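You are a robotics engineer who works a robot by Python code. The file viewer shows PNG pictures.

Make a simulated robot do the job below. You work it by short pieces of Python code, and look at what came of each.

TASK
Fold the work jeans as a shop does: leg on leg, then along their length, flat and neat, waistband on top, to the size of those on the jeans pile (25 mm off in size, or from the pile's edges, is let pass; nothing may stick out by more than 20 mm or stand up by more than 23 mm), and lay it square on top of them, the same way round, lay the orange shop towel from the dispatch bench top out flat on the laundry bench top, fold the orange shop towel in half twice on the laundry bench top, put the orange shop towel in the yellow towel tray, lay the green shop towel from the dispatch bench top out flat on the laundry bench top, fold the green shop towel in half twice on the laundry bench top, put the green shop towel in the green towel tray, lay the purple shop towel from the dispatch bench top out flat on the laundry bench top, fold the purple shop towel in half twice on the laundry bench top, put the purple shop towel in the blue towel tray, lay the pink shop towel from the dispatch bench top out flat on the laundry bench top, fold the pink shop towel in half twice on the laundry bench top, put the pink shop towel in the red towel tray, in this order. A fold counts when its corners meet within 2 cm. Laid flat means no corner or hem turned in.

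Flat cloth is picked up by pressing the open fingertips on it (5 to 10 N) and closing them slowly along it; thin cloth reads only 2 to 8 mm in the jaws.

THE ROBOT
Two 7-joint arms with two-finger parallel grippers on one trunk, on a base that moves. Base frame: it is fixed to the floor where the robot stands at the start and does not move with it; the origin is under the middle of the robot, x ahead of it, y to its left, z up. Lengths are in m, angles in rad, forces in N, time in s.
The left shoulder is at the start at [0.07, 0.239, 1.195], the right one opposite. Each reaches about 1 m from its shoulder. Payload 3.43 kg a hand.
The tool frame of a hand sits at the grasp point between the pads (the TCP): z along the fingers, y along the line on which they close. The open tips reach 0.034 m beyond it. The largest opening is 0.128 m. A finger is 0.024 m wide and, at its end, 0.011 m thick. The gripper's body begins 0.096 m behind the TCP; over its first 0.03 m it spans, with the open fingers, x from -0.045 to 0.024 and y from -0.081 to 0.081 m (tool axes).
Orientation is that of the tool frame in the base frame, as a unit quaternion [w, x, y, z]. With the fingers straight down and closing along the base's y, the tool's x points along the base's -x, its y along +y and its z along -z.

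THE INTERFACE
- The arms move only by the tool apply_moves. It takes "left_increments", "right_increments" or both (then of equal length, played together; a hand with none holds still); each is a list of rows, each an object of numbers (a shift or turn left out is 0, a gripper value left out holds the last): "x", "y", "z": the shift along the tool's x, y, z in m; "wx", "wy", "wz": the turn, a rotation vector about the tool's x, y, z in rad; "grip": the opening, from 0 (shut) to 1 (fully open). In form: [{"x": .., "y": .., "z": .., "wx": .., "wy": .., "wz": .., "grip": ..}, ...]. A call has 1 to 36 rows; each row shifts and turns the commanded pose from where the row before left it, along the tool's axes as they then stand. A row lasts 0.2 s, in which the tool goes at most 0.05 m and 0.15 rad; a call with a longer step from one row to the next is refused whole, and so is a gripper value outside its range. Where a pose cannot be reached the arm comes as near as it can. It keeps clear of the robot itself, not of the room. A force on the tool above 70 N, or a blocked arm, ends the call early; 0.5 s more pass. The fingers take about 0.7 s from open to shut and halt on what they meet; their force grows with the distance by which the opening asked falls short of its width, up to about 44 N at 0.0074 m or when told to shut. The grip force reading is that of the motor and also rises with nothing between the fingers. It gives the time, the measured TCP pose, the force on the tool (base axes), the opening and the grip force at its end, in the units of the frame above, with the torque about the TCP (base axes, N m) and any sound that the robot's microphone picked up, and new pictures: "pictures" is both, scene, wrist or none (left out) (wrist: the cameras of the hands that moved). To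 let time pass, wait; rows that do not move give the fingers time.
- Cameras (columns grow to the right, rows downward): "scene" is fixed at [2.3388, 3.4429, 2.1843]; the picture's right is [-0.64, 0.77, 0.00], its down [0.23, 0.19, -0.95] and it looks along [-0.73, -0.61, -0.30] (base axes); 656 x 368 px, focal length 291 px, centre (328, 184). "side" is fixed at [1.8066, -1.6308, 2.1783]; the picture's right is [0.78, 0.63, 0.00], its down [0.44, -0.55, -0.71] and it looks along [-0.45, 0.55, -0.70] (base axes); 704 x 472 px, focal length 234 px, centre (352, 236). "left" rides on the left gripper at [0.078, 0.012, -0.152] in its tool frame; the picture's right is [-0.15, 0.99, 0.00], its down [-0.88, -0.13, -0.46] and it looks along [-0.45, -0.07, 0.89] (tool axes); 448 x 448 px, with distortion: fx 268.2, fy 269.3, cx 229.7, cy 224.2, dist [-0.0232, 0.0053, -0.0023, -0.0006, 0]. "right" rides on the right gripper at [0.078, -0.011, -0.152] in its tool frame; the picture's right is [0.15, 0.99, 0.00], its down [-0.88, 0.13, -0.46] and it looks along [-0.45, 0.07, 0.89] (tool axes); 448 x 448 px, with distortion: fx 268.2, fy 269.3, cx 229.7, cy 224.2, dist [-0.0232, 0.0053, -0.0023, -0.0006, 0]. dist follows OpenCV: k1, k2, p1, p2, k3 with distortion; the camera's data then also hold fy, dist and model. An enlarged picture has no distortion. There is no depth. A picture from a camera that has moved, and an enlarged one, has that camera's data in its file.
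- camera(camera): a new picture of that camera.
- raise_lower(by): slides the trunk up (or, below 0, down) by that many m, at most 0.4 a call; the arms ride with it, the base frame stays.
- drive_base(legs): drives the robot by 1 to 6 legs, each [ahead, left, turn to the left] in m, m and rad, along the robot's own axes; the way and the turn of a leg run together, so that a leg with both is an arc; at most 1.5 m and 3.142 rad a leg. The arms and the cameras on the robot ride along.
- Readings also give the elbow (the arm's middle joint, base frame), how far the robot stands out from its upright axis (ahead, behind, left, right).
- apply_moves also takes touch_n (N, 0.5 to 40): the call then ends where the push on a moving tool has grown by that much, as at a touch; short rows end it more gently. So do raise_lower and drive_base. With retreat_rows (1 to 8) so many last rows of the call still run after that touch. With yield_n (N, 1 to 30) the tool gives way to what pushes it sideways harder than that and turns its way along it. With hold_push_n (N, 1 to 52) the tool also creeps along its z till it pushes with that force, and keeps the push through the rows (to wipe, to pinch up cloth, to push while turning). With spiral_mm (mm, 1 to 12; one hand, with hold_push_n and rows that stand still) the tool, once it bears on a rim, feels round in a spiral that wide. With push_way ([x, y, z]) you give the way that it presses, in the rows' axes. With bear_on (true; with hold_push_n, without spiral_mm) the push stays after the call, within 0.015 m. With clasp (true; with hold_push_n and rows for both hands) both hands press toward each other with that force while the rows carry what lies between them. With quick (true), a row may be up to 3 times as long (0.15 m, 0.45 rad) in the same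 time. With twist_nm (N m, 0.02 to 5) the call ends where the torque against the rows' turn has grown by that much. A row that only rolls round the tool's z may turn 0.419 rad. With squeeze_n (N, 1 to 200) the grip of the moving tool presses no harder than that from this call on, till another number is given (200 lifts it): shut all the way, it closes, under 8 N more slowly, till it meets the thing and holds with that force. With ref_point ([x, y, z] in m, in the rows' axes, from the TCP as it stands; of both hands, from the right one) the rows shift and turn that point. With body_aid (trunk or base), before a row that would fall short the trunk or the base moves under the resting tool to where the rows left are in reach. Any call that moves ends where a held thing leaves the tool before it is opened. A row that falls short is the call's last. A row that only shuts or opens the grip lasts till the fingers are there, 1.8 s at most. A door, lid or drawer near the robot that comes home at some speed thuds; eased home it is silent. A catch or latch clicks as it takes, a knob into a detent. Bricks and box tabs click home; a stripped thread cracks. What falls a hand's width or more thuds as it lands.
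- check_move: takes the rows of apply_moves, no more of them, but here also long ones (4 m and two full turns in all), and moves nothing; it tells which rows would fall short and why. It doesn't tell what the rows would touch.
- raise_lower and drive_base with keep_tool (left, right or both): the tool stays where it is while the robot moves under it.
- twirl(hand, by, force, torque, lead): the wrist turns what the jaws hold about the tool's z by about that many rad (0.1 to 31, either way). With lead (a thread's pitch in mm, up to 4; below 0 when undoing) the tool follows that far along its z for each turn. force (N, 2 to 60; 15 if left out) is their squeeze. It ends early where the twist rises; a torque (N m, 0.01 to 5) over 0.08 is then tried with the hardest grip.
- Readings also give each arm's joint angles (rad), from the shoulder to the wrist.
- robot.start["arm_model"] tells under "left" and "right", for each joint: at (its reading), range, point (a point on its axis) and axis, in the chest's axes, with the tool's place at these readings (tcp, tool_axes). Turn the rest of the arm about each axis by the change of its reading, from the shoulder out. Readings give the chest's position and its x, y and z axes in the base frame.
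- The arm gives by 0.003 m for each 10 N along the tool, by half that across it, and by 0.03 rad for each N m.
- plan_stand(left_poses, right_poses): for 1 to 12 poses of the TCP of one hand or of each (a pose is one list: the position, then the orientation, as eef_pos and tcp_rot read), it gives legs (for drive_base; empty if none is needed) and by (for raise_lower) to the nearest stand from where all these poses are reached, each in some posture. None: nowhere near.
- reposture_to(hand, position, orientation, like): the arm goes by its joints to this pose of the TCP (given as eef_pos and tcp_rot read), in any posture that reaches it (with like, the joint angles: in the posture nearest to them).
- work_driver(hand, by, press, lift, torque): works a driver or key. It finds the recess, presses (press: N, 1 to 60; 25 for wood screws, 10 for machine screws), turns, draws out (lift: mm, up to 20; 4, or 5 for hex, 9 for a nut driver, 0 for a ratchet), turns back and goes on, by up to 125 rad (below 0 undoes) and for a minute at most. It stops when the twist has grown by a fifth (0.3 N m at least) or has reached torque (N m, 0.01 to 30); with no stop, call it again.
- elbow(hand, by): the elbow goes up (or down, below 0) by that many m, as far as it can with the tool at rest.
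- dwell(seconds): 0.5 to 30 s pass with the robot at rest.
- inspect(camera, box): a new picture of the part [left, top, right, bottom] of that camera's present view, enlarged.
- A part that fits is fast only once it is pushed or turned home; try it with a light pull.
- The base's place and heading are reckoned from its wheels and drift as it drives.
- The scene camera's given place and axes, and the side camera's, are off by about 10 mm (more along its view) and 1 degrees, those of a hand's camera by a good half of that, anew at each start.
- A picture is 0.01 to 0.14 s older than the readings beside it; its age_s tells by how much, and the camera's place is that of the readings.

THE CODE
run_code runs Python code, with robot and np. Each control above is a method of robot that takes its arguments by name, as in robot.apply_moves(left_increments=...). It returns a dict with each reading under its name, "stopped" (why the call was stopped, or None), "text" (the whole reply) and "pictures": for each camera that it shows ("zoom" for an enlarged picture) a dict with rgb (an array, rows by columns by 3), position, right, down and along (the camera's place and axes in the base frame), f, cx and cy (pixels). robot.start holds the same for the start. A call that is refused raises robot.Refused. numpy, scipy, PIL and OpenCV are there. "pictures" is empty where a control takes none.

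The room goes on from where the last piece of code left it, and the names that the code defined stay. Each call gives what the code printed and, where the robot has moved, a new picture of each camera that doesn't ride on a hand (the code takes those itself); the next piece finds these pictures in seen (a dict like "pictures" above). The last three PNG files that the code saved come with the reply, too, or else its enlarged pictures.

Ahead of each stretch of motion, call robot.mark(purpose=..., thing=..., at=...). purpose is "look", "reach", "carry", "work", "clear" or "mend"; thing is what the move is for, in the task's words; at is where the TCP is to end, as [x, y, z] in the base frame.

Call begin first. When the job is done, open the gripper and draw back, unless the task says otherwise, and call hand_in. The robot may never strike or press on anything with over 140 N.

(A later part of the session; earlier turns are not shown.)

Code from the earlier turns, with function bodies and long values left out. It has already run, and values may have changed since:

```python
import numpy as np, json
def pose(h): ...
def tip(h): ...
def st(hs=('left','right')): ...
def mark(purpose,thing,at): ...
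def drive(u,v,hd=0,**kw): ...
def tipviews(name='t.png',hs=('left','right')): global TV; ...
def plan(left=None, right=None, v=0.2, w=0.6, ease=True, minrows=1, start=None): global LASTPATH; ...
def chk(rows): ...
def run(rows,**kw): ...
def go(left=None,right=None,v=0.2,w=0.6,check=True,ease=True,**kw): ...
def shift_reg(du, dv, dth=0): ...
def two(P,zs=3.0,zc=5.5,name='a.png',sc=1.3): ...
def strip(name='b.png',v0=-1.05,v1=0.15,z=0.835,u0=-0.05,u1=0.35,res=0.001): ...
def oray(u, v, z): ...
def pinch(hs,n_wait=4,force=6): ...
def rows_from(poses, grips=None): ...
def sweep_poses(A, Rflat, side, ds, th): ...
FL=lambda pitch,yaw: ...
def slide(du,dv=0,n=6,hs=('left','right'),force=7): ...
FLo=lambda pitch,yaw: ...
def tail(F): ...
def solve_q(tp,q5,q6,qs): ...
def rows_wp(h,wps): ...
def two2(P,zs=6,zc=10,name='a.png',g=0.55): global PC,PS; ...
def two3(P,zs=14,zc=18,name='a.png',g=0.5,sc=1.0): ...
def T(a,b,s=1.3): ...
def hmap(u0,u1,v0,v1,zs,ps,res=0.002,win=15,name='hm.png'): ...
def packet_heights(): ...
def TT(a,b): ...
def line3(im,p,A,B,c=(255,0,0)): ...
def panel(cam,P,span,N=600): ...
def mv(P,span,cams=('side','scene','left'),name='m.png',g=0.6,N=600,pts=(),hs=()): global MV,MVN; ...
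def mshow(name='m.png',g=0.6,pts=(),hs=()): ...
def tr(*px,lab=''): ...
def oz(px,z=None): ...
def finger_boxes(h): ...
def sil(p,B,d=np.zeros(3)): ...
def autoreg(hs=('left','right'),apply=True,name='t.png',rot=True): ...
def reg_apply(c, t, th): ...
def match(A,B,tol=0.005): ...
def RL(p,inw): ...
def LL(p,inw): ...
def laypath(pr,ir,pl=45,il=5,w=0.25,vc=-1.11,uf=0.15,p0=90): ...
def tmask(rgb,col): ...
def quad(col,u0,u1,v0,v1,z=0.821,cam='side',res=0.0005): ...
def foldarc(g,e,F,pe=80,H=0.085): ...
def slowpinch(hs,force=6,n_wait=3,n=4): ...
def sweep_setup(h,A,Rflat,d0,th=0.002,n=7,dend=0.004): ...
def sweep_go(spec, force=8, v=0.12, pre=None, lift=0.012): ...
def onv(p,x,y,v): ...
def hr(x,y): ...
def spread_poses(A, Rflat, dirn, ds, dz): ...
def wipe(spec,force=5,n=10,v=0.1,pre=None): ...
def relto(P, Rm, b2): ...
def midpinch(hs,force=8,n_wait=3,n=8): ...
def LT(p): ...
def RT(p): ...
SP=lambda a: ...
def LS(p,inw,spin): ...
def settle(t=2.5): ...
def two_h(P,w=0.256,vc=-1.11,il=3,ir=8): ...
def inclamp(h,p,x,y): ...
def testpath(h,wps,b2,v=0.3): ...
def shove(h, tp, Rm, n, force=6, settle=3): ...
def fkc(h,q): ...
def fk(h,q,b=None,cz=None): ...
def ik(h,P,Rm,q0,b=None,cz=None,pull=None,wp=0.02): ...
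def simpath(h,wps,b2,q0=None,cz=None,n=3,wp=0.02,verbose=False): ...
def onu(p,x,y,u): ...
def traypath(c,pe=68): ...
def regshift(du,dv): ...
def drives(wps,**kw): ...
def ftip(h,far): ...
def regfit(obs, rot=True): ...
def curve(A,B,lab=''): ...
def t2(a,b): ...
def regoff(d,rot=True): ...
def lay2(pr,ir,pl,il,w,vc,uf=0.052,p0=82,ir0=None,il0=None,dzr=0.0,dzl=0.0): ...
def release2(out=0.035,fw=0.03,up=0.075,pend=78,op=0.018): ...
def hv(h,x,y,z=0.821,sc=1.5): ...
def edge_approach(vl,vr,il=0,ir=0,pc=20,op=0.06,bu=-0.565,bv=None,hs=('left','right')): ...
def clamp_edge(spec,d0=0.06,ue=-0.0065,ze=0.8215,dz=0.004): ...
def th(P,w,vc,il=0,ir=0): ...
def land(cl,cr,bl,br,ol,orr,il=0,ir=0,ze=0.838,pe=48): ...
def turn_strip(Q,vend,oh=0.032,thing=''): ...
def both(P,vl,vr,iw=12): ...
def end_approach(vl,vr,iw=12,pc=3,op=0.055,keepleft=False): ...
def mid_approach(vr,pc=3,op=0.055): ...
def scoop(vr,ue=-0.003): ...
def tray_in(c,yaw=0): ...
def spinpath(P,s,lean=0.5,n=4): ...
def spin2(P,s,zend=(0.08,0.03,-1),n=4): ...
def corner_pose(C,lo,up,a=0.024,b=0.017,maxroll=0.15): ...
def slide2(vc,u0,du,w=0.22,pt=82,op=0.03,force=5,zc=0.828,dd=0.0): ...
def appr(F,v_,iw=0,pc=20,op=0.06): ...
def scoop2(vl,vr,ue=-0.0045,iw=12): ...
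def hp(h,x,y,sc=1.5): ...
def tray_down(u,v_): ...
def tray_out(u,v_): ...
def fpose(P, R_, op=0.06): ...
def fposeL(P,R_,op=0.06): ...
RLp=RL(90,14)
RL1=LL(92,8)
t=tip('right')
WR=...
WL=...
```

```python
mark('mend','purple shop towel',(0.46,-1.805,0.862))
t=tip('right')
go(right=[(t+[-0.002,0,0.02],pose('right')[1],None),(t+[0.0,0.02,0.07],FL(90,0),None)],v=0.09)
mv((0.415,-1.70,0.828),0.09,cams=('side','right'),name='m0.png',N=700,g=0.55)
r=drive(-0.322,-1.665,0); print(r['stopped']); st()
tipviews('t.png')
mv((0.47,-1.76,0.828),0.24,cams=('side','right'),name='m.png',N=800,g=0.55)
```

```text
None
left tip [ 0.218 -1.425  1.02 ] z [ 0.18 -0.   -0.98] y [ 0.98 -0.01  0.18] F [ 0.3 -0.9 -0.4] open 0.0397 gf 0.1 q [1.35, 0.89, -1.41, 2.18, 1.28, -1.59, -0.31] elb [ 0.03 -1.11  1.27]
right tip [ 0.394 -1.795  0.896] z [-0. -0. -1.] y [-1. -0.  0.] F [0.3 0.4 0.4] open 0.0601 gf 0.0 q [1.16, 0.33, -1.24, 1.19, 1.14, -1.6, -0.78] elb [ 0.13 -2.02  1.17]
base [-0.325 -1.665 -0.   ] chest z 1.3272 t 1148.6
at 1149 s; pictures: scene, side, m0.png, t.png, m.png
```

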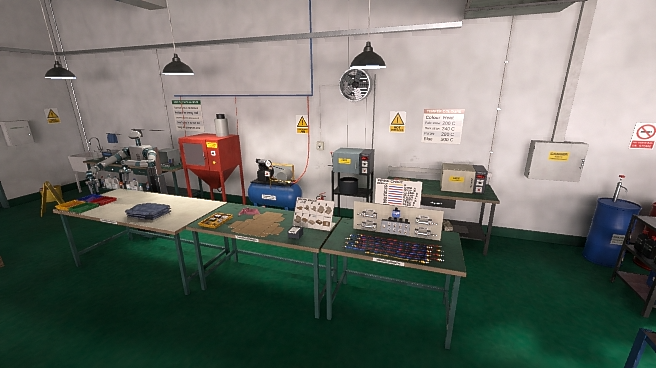

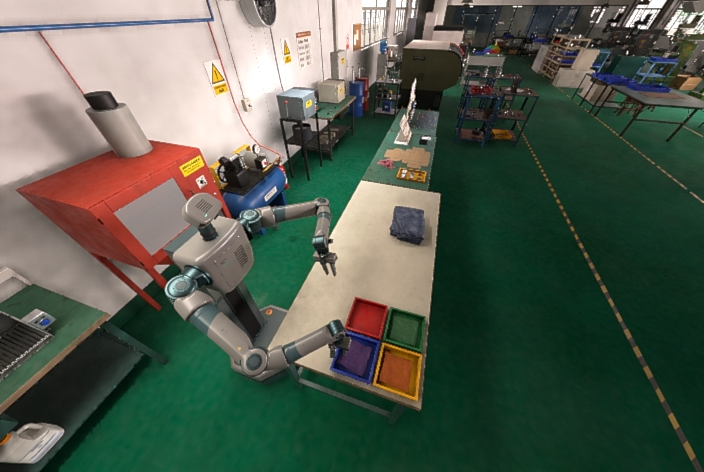

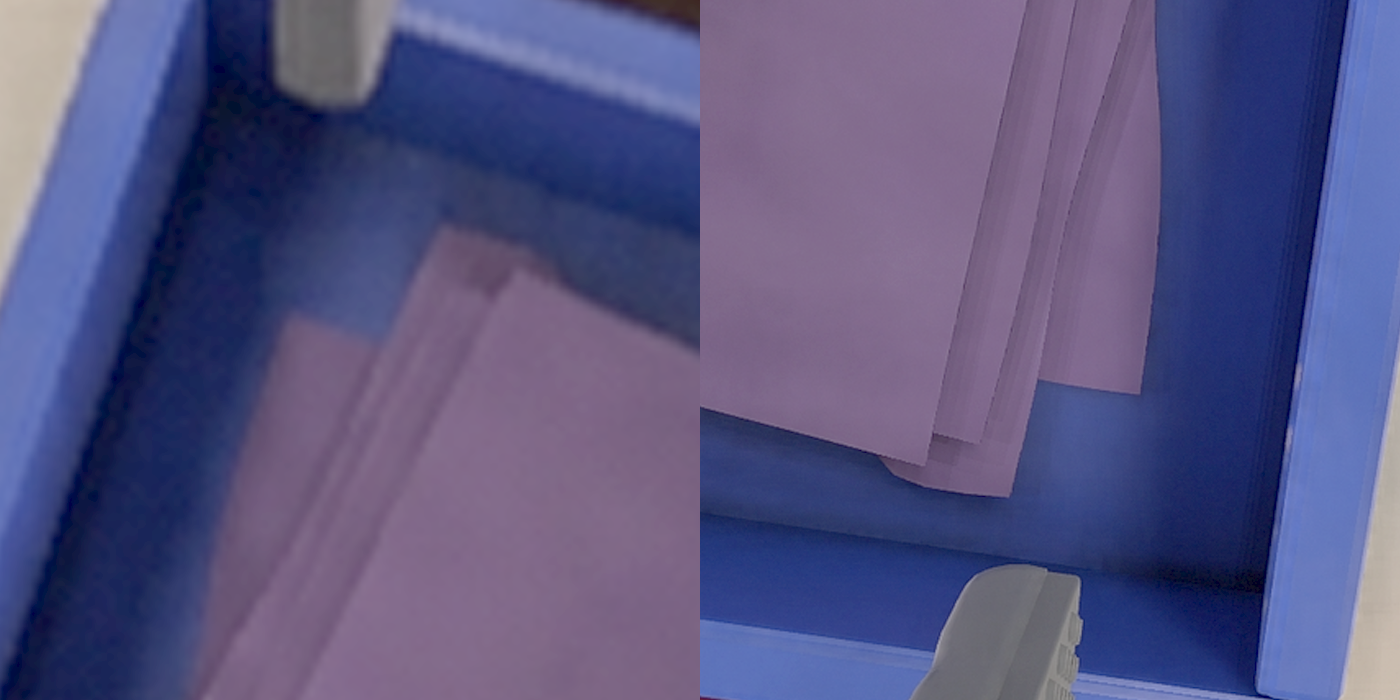

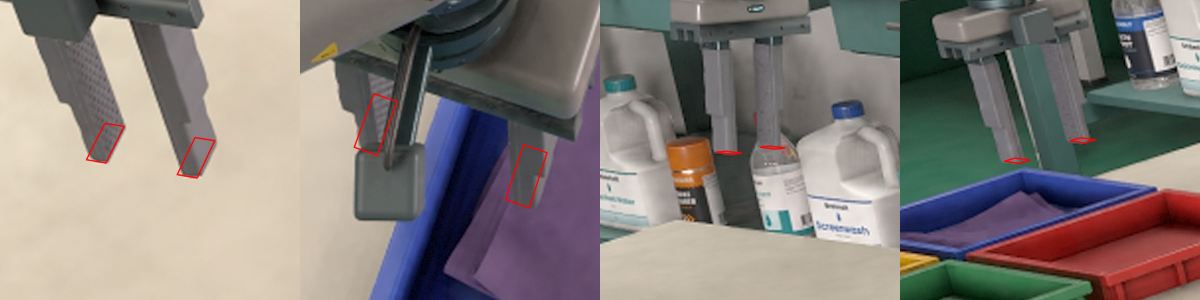

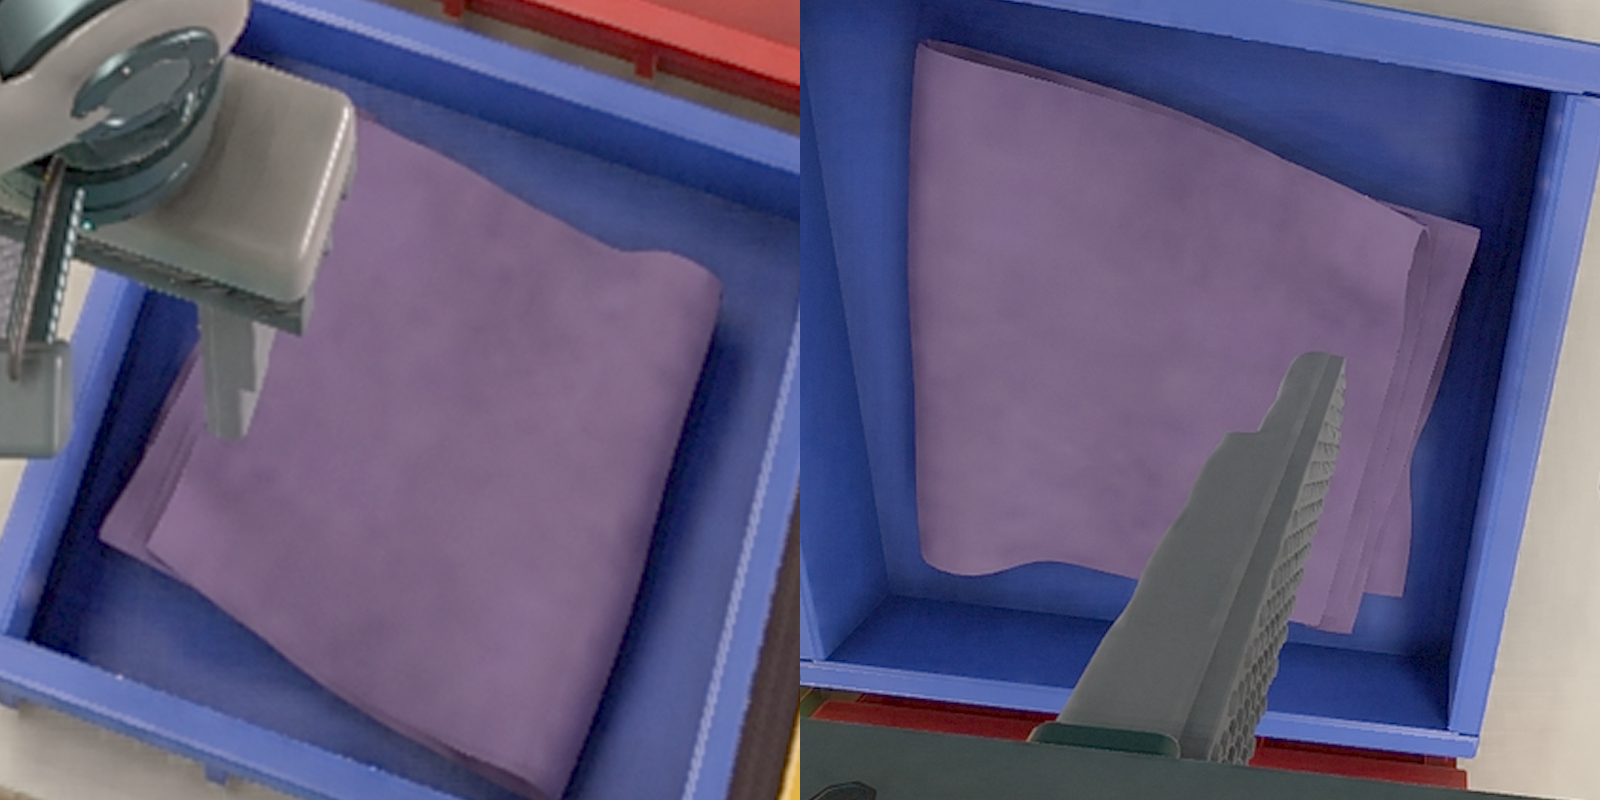

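```python
K1=oz((1401,597),0.8245); print('K1 by right cam',np.round(K1,4))
RLp=RL(90,18); RL1=LL(95,5)
WR=[((0.45,-1.792,0.875),RL(90,10),0.065),((0.465,-1.79,0.855),RLp,0.065),((0.465,-1.79,0.838),RLp,0.065)]
WL=[((0.31,-1.56,0.97),LL(87,3),0.055),((0.365,-1.68,0.91),LL(93,5),0.06),(fposeL((0.407,-1.712,0.872),RL1),RL1,0.06)]
print(chk(plan(left=WL+[(fposeL((0.407,-1.713,0.826),RL1),RL1,None),(fposeL((0.423,-1.697,0.826),RL1),RL1,None)],right=WR,v=0.2))['text'])
go(left=WL,right=WR,v=0.16,w=0.5)
pw=pose('right')[1].T@np.array([0,0,-1.])
run({'right':[dict()]*4},hold_push_n=6,bear_on=True,push_way=[float(x) for x in pw]); st()
mv((0.415,-1.705,0.828),0.10,cams=('side','left'),name='m.png',N=800,g=0.55,pts=[(0.407,-1.713,0.824),(0.4015,-1.701,0.824),(0.4125,-1.701,0.824),(0.4015,-1.725,0.824),(0.4125,-1.725,0.824)])
```

```text
K1 by right cam [ 0.4019 -1.6962  0.8245]
every row is in reach
  >> right_still pressing with 6
left tip [ 0.368 -1.709  0.877] z [-0.09 -0.09 -0.99] y [ 1.   -0.   -0.09] F [ 0.2 -0.3 -0.4] open 0.0597 gf 0.0 q [1.24, 0.03, -1.44, 0.92, 1.35, -1.45, -0.69] elb [ 0.15 -1.45  1.19]
right tip [ 0.467 -1.79   0.832] z [ 0.    0.31 -0.95] y [-1.  0.  0.] F [ 1.1 -1.3  5.8] open 0.0638 gf 0.1 q [1.13, 0.18, -1.06, 0.56, 1.3, -1.32, -1.32] elb [ 0.14 -1.95  1.16]
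base [-0.325 -1.665 -0.   ] chest z 1.3273 t 1153.9
at 1154 s; pictures: scene, side, m.png
```

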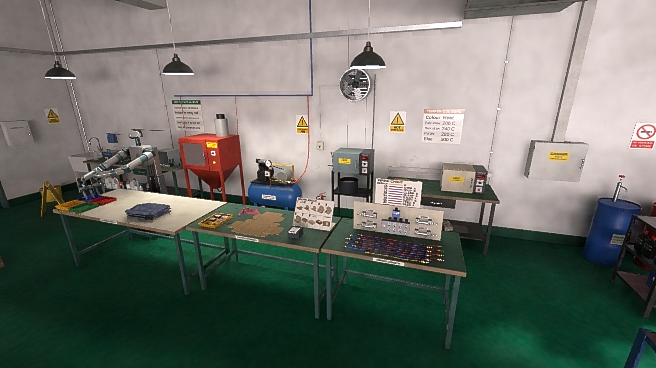

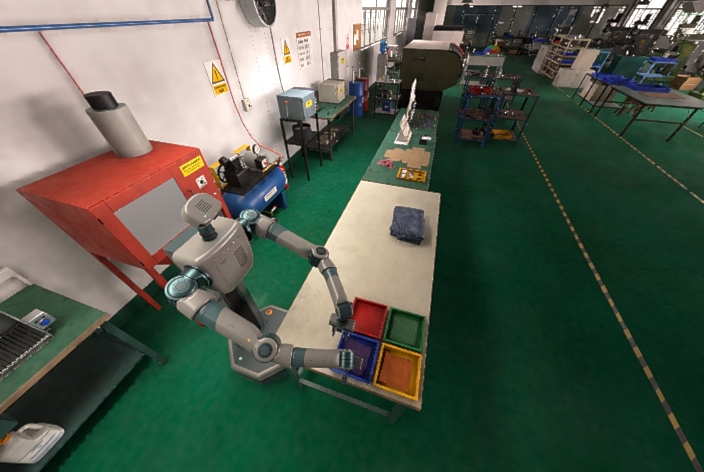

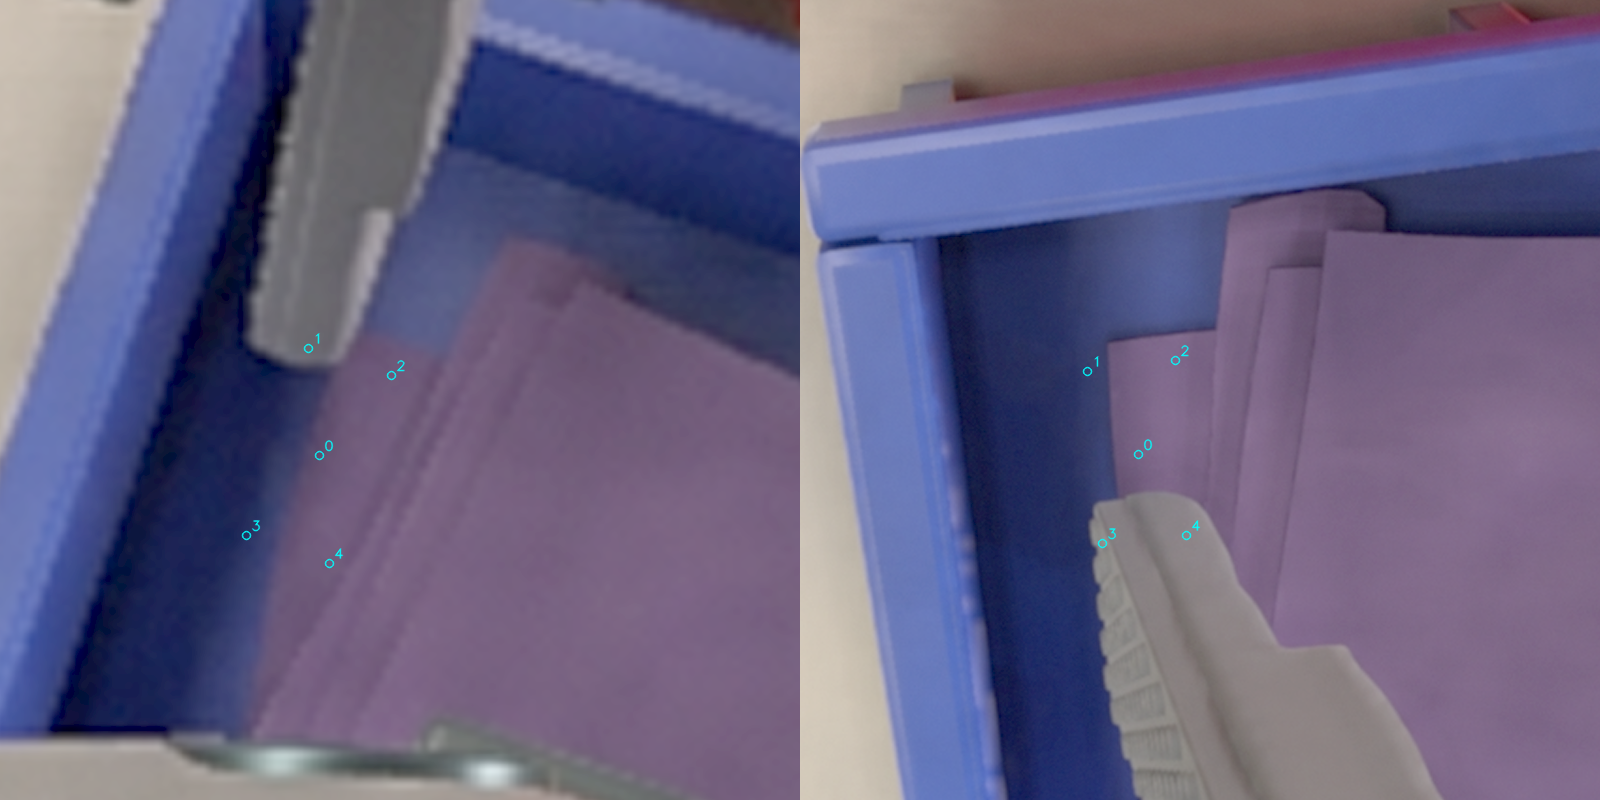

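```python
mark('mend','purple shop towel',(0.39,-1.694,0.862))
Pf=np.array([0.4075,-1.713,0.829])
go(left=[(fposeL(Pf+[0,0,0.015],RL1),RL1,None),(fposeL(Pf,RL1),RL1,None)],v=0.06); st(['left'])
a=tip('left'); Ra=pose('left')[1]
ps=[(a,Ra)]*4+[(a+[du,dv,0],Ra) for du,dv in ((0.002,0.004),(0.005,0.008),(0.008,0.012),(0.012,0.015),(0.016,0.017))]
pw=Ra.T@np.array([0,0,-1.])
run({'left':rows_from(ps)+[dict()]},hold_push_n=4,push_way=[float(x) for x in pw]); st()
mv((0.42,-1.705,0.828),0.10,cams=('side','left','right'),name='m.png',N=600,g=0.55)
```

```text
>> right_still pressing with 6
left tip [ 0.376 -1.714  0.831] z [-0.09 -0.09 -0.99] y [ 1.   -0.   -0.09] F [-1.  -0.1  1.3] open 0.0597 gf 0.0 q [1.19, -0.03, -1.44, 0.77, 1.32, -1.39, -0.78] elb [ 0.15 -1.47  1.17]
base [-0.325 -1.665 -0.   ] chest z 1.3272 t 1155.4
  >> right_still pressing with 6
left tip [ 0.39  -1.7    0.831] z [-0.09 -0.09 -0.99] y [ 1.   -0.   -0.09] F [-1.3 -2.9  4.2] open 0.0593 gf 0.1 q [1.2, -0.04, -1.42, 0.68, 1.33, -1.39, -0.86] elb [ 0.14 -1.48  1.17]
right tip [ 0.467 -1.788  0.831] z [-0.    0.32 -0.95] y [-1.  0.  0.] F [1.  2.3 6.2] open 0.064 gf 0.1 q [1.13, 0.17, -1.06, 0.55, 1.3, -1.32, -1.32] elb [ 0.14 -1.95  1.16]
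base [-0.325 -1.665 -0.   ] chest z 1.3272 t 1157.6
at 1158 s; pictures: scene, side, m.png
```

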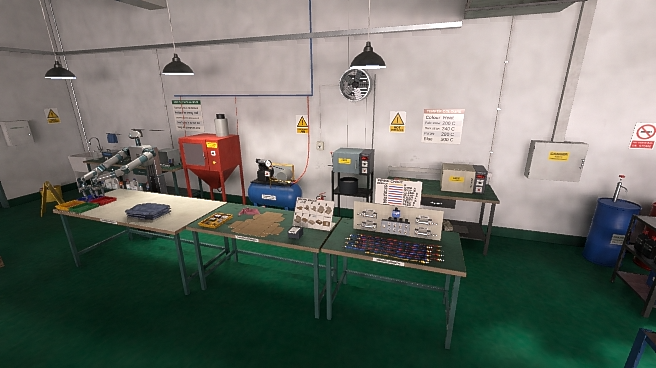

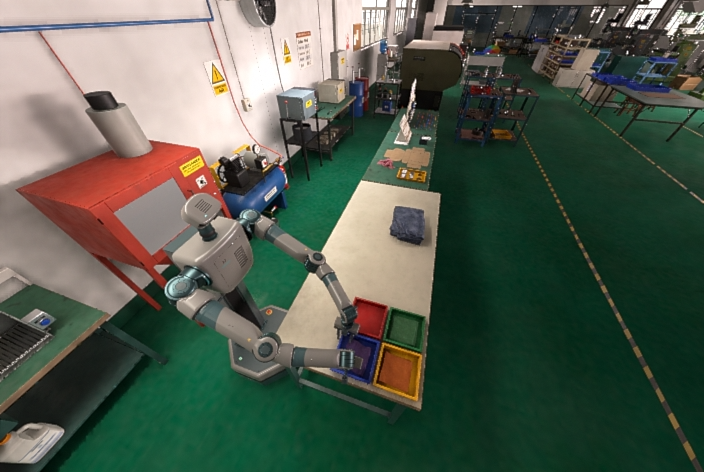

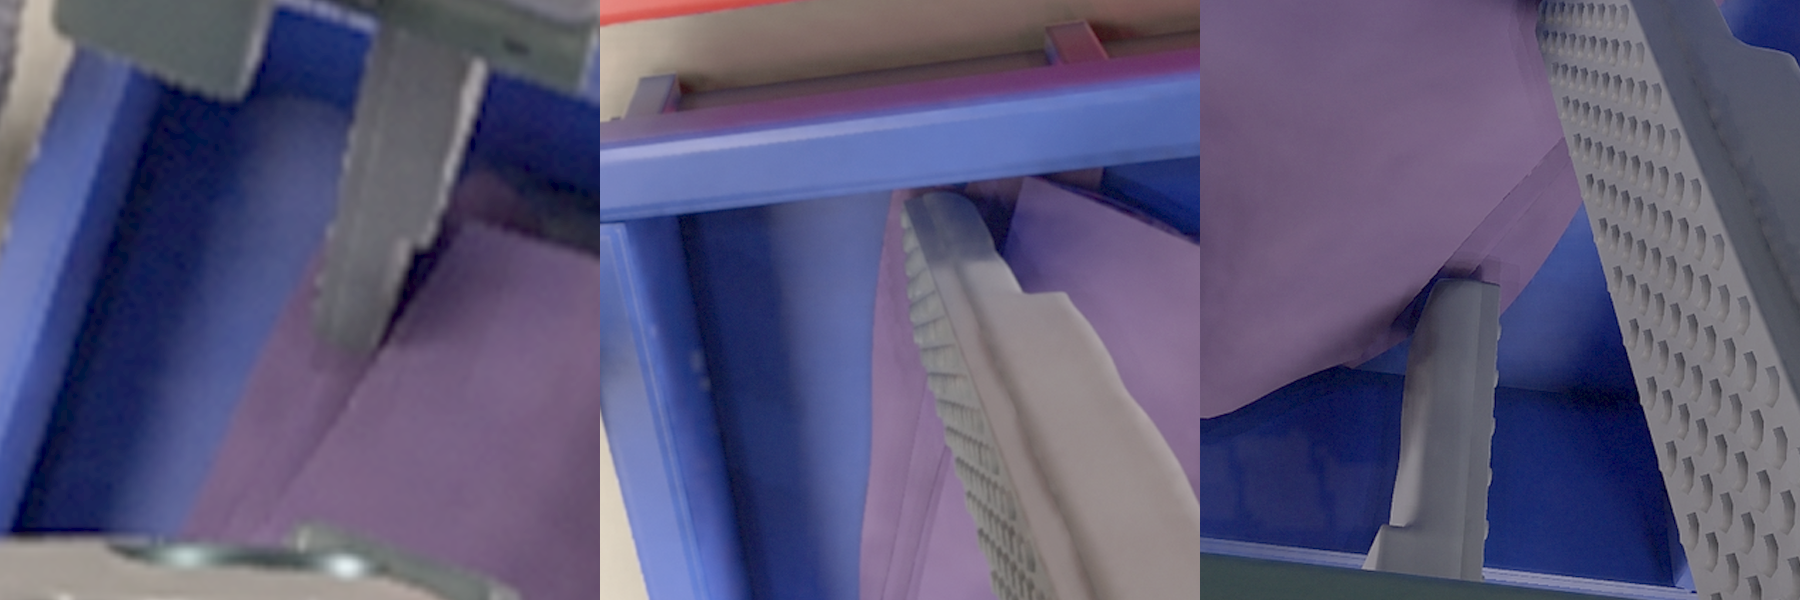

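```python
t=tip('left'); Ra=pose('left')[1]
go(left=[(t+[-0.001,-0.001,0.012],Ra,None),(t+[-0.012,-0.003,0.045],LL(93,5),None),(t+[-0.04,0.0,0.075],LL(90,5),None)],v=0.06); st()
mv((0.425,-1.70,0.828),0.09,cams=('side','left','right'),name='m.png',N=600,g=0.55)
```

```text
>> right_still pressing with 6
left tip [ 0.351 -1.696  0.904] z [-0.01 -0.08 -1.  ] y [ 1.    0.   -0.01] F [ 0.2  0.4 -0.2] open 0.0598 gf 0.1 q [1.24, 0.14, -1.41, 1.22, 1.26, -1.48, -0.52] elb [ 0.15 -1.4   1.19]
right tip [ 0.466 -1.788  0.831] z [-0.    0.32 -0.95] y [-1.  0.  0.] F [1.  0.2 7.5] open 0.0637 gf 0.0 q [1.13, 0.17, -1.06, 0.55, 1.3, -1.32, -1.32] elb [ 0.14 -1.95  1.16]
base [-0.325 -1.665 -0.   ] chest z 1.3272 t 1159.9
at 1160 s; pictures: scene, side, m.png
```

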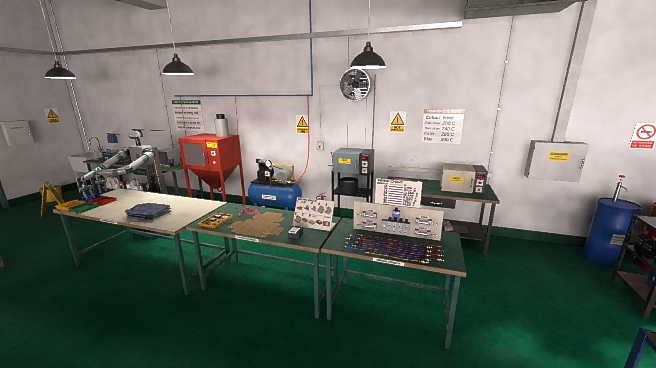

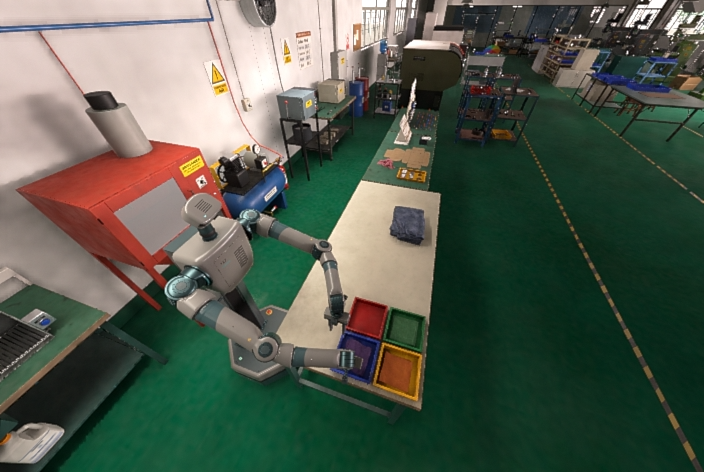

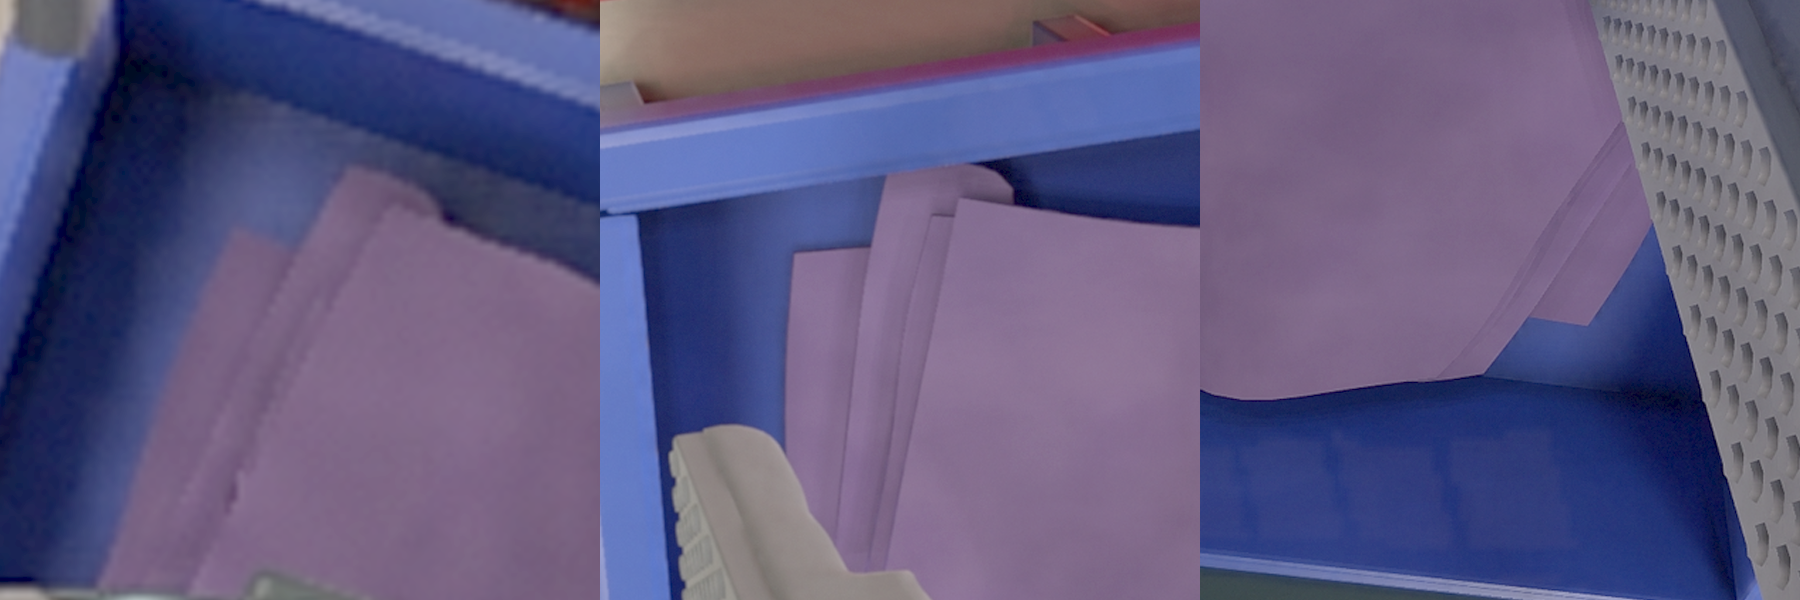

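```python
K1=tr((238,229),(793,254),(1587,325),lab='K1'); K2=tr((350,167),(886,172),(1483,375),lab='K2'); K4=tr((395,207),(958,198),(1432,381),lab='K4')
print('K3',np.round(oz((932,214),K4[2]-0.002),3))
print(np.linalg.norm(K1-K4),np.linalg.norm(K1-K2))
mv((0.47,-1.755,0.828),0.22,cams=('left','right','scene'),name='m.png',N=600,g=0.55)
```

```text
K1 [ 0.411 -1.692  0.825] [0.0018, 0.0006, 0.0012]
K2 [ 0.424 -1.68   0.828] [0.0021, 0.0013, 0.0009]
K4 [ 0.433 -1.684  0.833] [0.0018, 0.0009, 0.001]
K3 [ 0.429 -1.687  0.831]
0.02519557198098396 0.01845075214991465
at 1160 s; pictures: m.png
```

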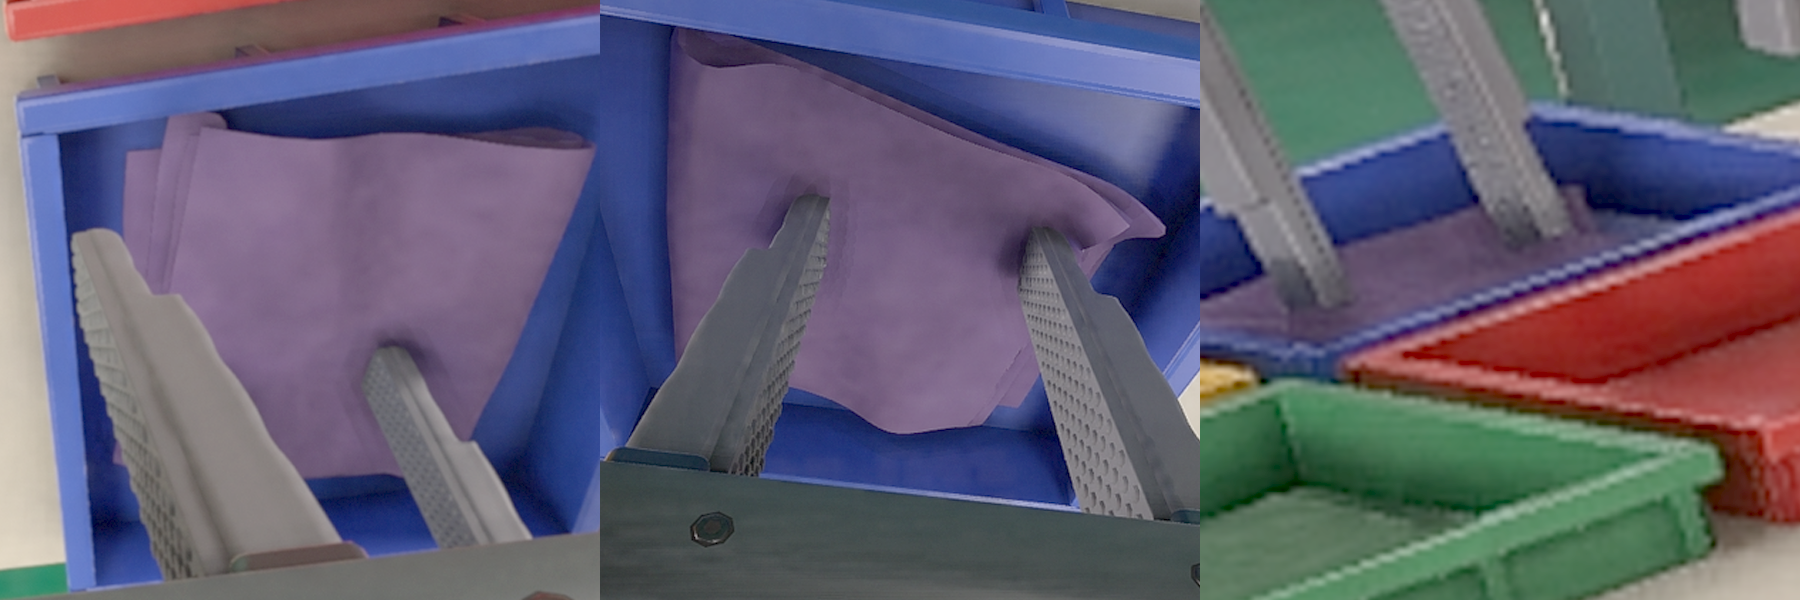

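```python
mark('mend','purple shop towel',(0.535,-1.735,0.865))
t=tip('right')
WL=[((0.32,-1.66,0.93),LL(87,3),0.05),((0.26,-1.52,0.99),LL(82,0),0.04),((0.215,-1.425,1.02),LL(80,0),0.04)]
WR=[(t+[0,-0.004,0.02],pose('right')[1],None),((0.49,-1.78,0.88),RL(78,10),0.03),((0.54,-1.735,0.875),RL(58,0),0.0)]
go(left=WL,right=WR,v=0.14,w=0.5); st(['right'])
mv((0.49,-1.755,0.83),0.22,cams=('side','scene','right'),name='m.png',N=600,g=0.55)
```

```text
right tip [ 0.538 -1.735  0.874] z [ 0.53 -0.   -0.85] y [-0.85 -0.   -0.53] F [-0.  -0.1 -0.1] open 0.0 gf 34.0 q [1.11, 0.18, -1.27, 1.01, 0.64, -1.11, -0.67] elb [ 0.13 -1.95  1.15]
base [-0.325 -1.665 -0.   ] chest z 1.3287 t 1163.7
at 1164 s; pictures: scene, side, m.png
```

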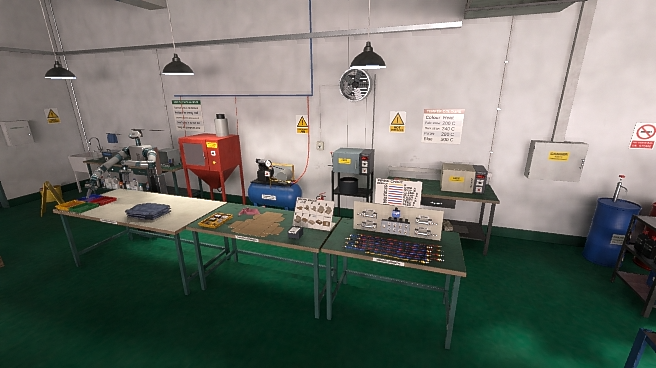

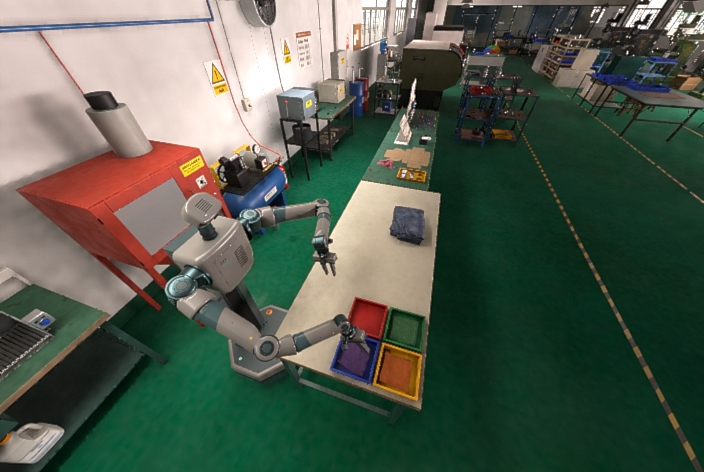

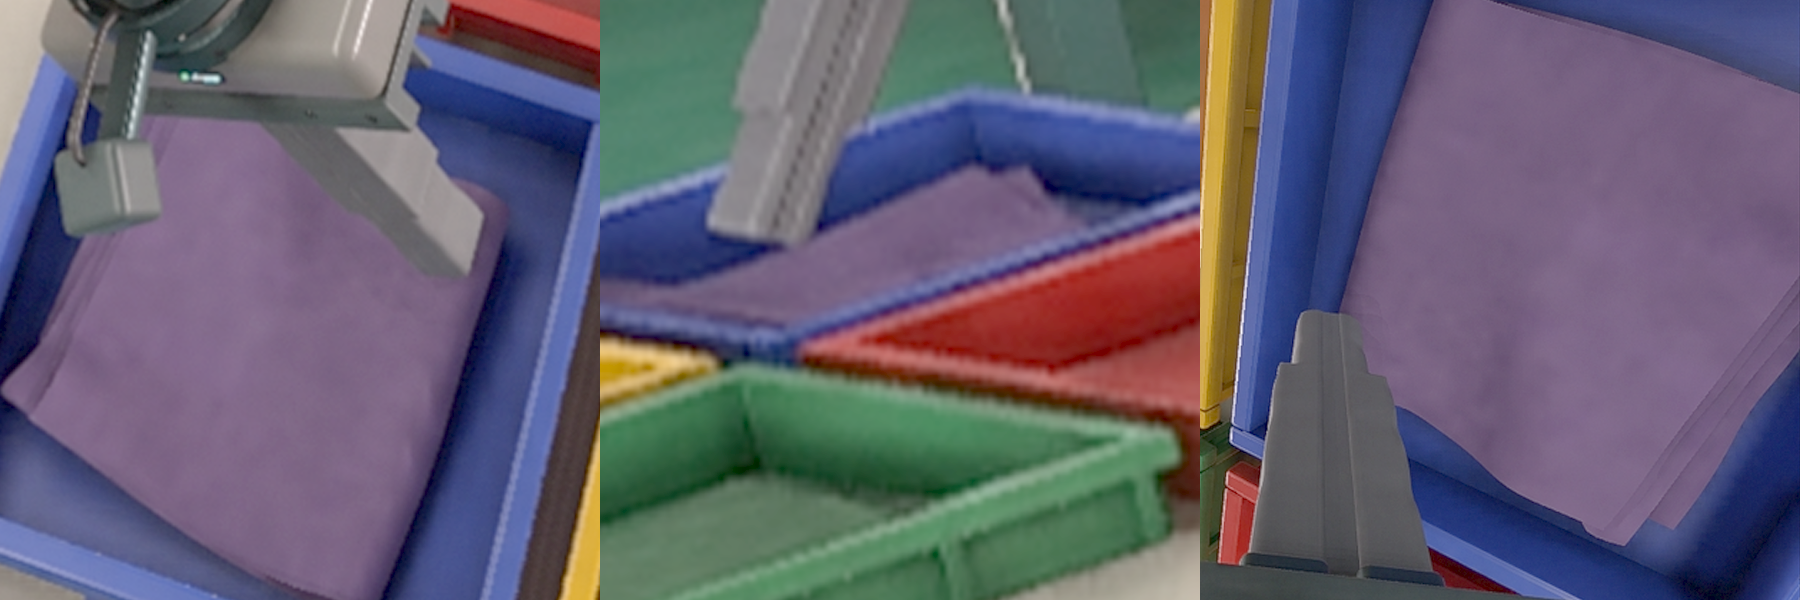

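```python
for px in [(505,205),(470,330),(430,460),(385,595)]: print('side nose',np.round(oz(px,0.832),4))
for px in [(1430,10),(1385,150),(1342,310)]: print('hand nose',np.round(oz(px,0.832),4))
tr((2,395),(1029,166),lab='crease corner bottom'); tr((30,418),(980,166),lab='crease corner top')
mv((0.545,-1.74,0.83),0.14,cams=('side','scene','left'),name='m.png',N=600,g=0.55)
```

```text
side nose [ 0.5533 -1.7003  0.832 ]
side nose [ 0.5521 -1.7465  0.832 ]
side nose [ 0.5497 -1.7927  0.832 ]
side nose [ 0.5462 -1.8387  0.832 ]
hand nose [ 0.5413 -1.8422  0.832 ]
hand nose [ 0.548  -1.7967  0.832 ]
hand nose [ 0.554  -1.7307  0.832 ]
crease corner bottom [ 0.398 -1.821  0.841] [0.001, 0.001]
crease corner top [ 0.411 -1.827  0.846] [0.0008, 0.0008]
at 1164 s; pictures: m.png
```

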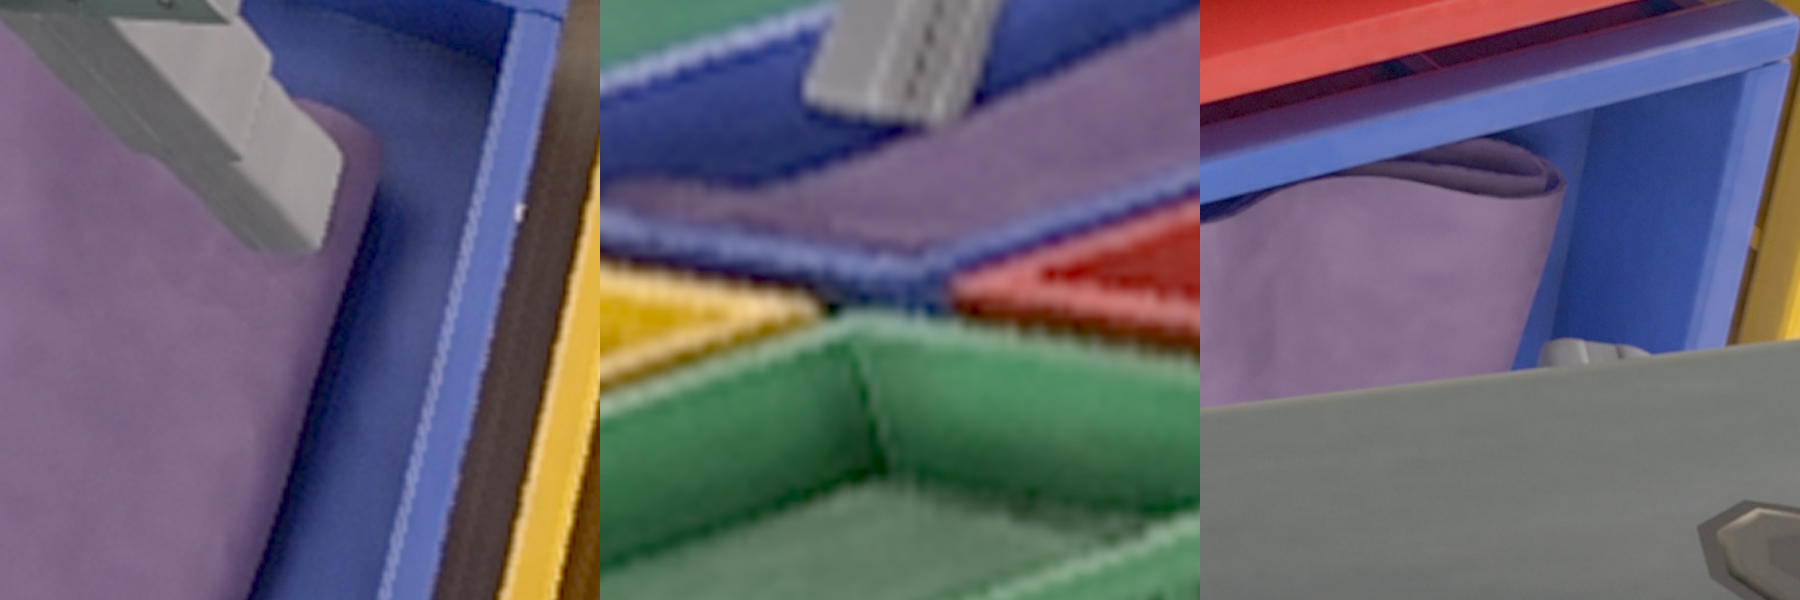

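```python
v_=-1.74; R_=RL(58,0)
go(right=[((0.557,v_,0.855),R_,None),((0.555,v_,0.842),R_,None),((0.547,v_,0.838),R_,None),((0.539,v_,0.836),R_,None),((0.533,v_,0.8355),R_,None)],v=0.03); st(['right'])
mv((0.49,-1.755,0.83),0.22,cams=('side','left','right'),name='m.png',N=600,g=0.55)
```

```text
right tip [ 0.534 -1.74   0.833] z [ 0.53 -0.   -0.85] y [-0.85 -0.   -0.53] F [-0.3  1.   1.4] open 0.0 gf 34.6 q [1.07, 0.17, -1.31, 0.95, 0.63, -1.04, -0.67] elb [ 0.12 -1.94  1.13]
base [-0.325 -1.665 -0.   ] chest z 1.3272 t 1167.1
at 1167 s; pictures: scene, side, m.png
```

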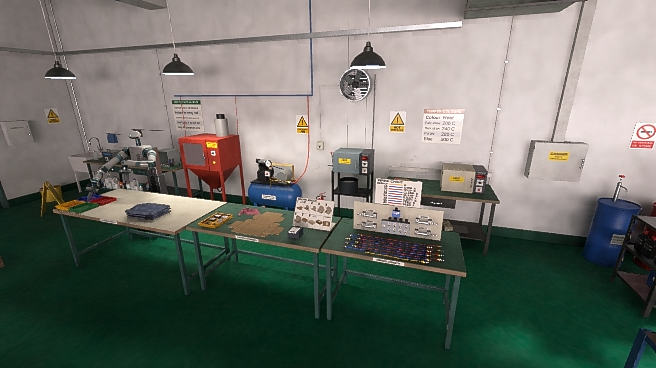

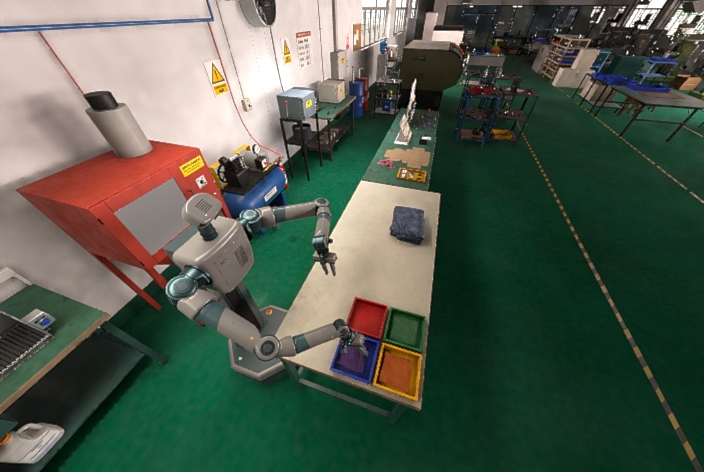

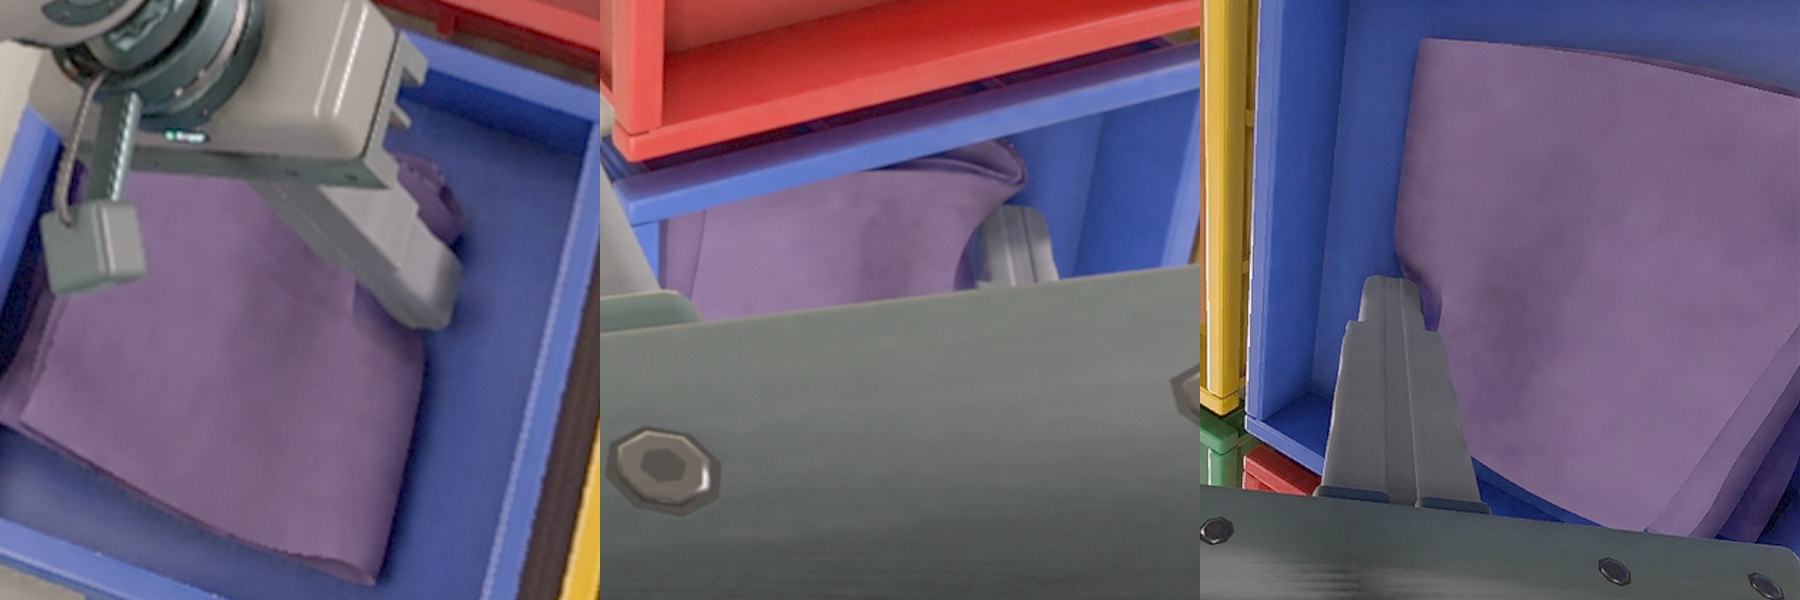

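```python
go(right=[((0.535,v_,0.86),R_,None),((0.53,-1.76,0.90),RL(66,0),0.03),((0.50,-1.78,0.93),RL(75,0),0.05)],v=0.1); st(['right'])
mv((0.47,-1.755,0.83),0.22,cams=('side','scene','right'),name='m.png',N=600,g=0.55)
```

```text
right tip [ 0.502 -1.781  0.929] z [ 0.26 -0.   -0.96] y [-0.96 -0.   -0.26] F [ 0.3  0.2 -1.4] open 0.0507 gf 0.0 q [1.22, 0.23, -1.2, 1.0, 0.96, -1.41, -0.87] elb [ 0.15 -1.97  1.19]
base [-0.325 -1.665 -0.   ] chest z 1.3272 t 1169.0
at 1169 s; pictures: scene, side, m.png
```

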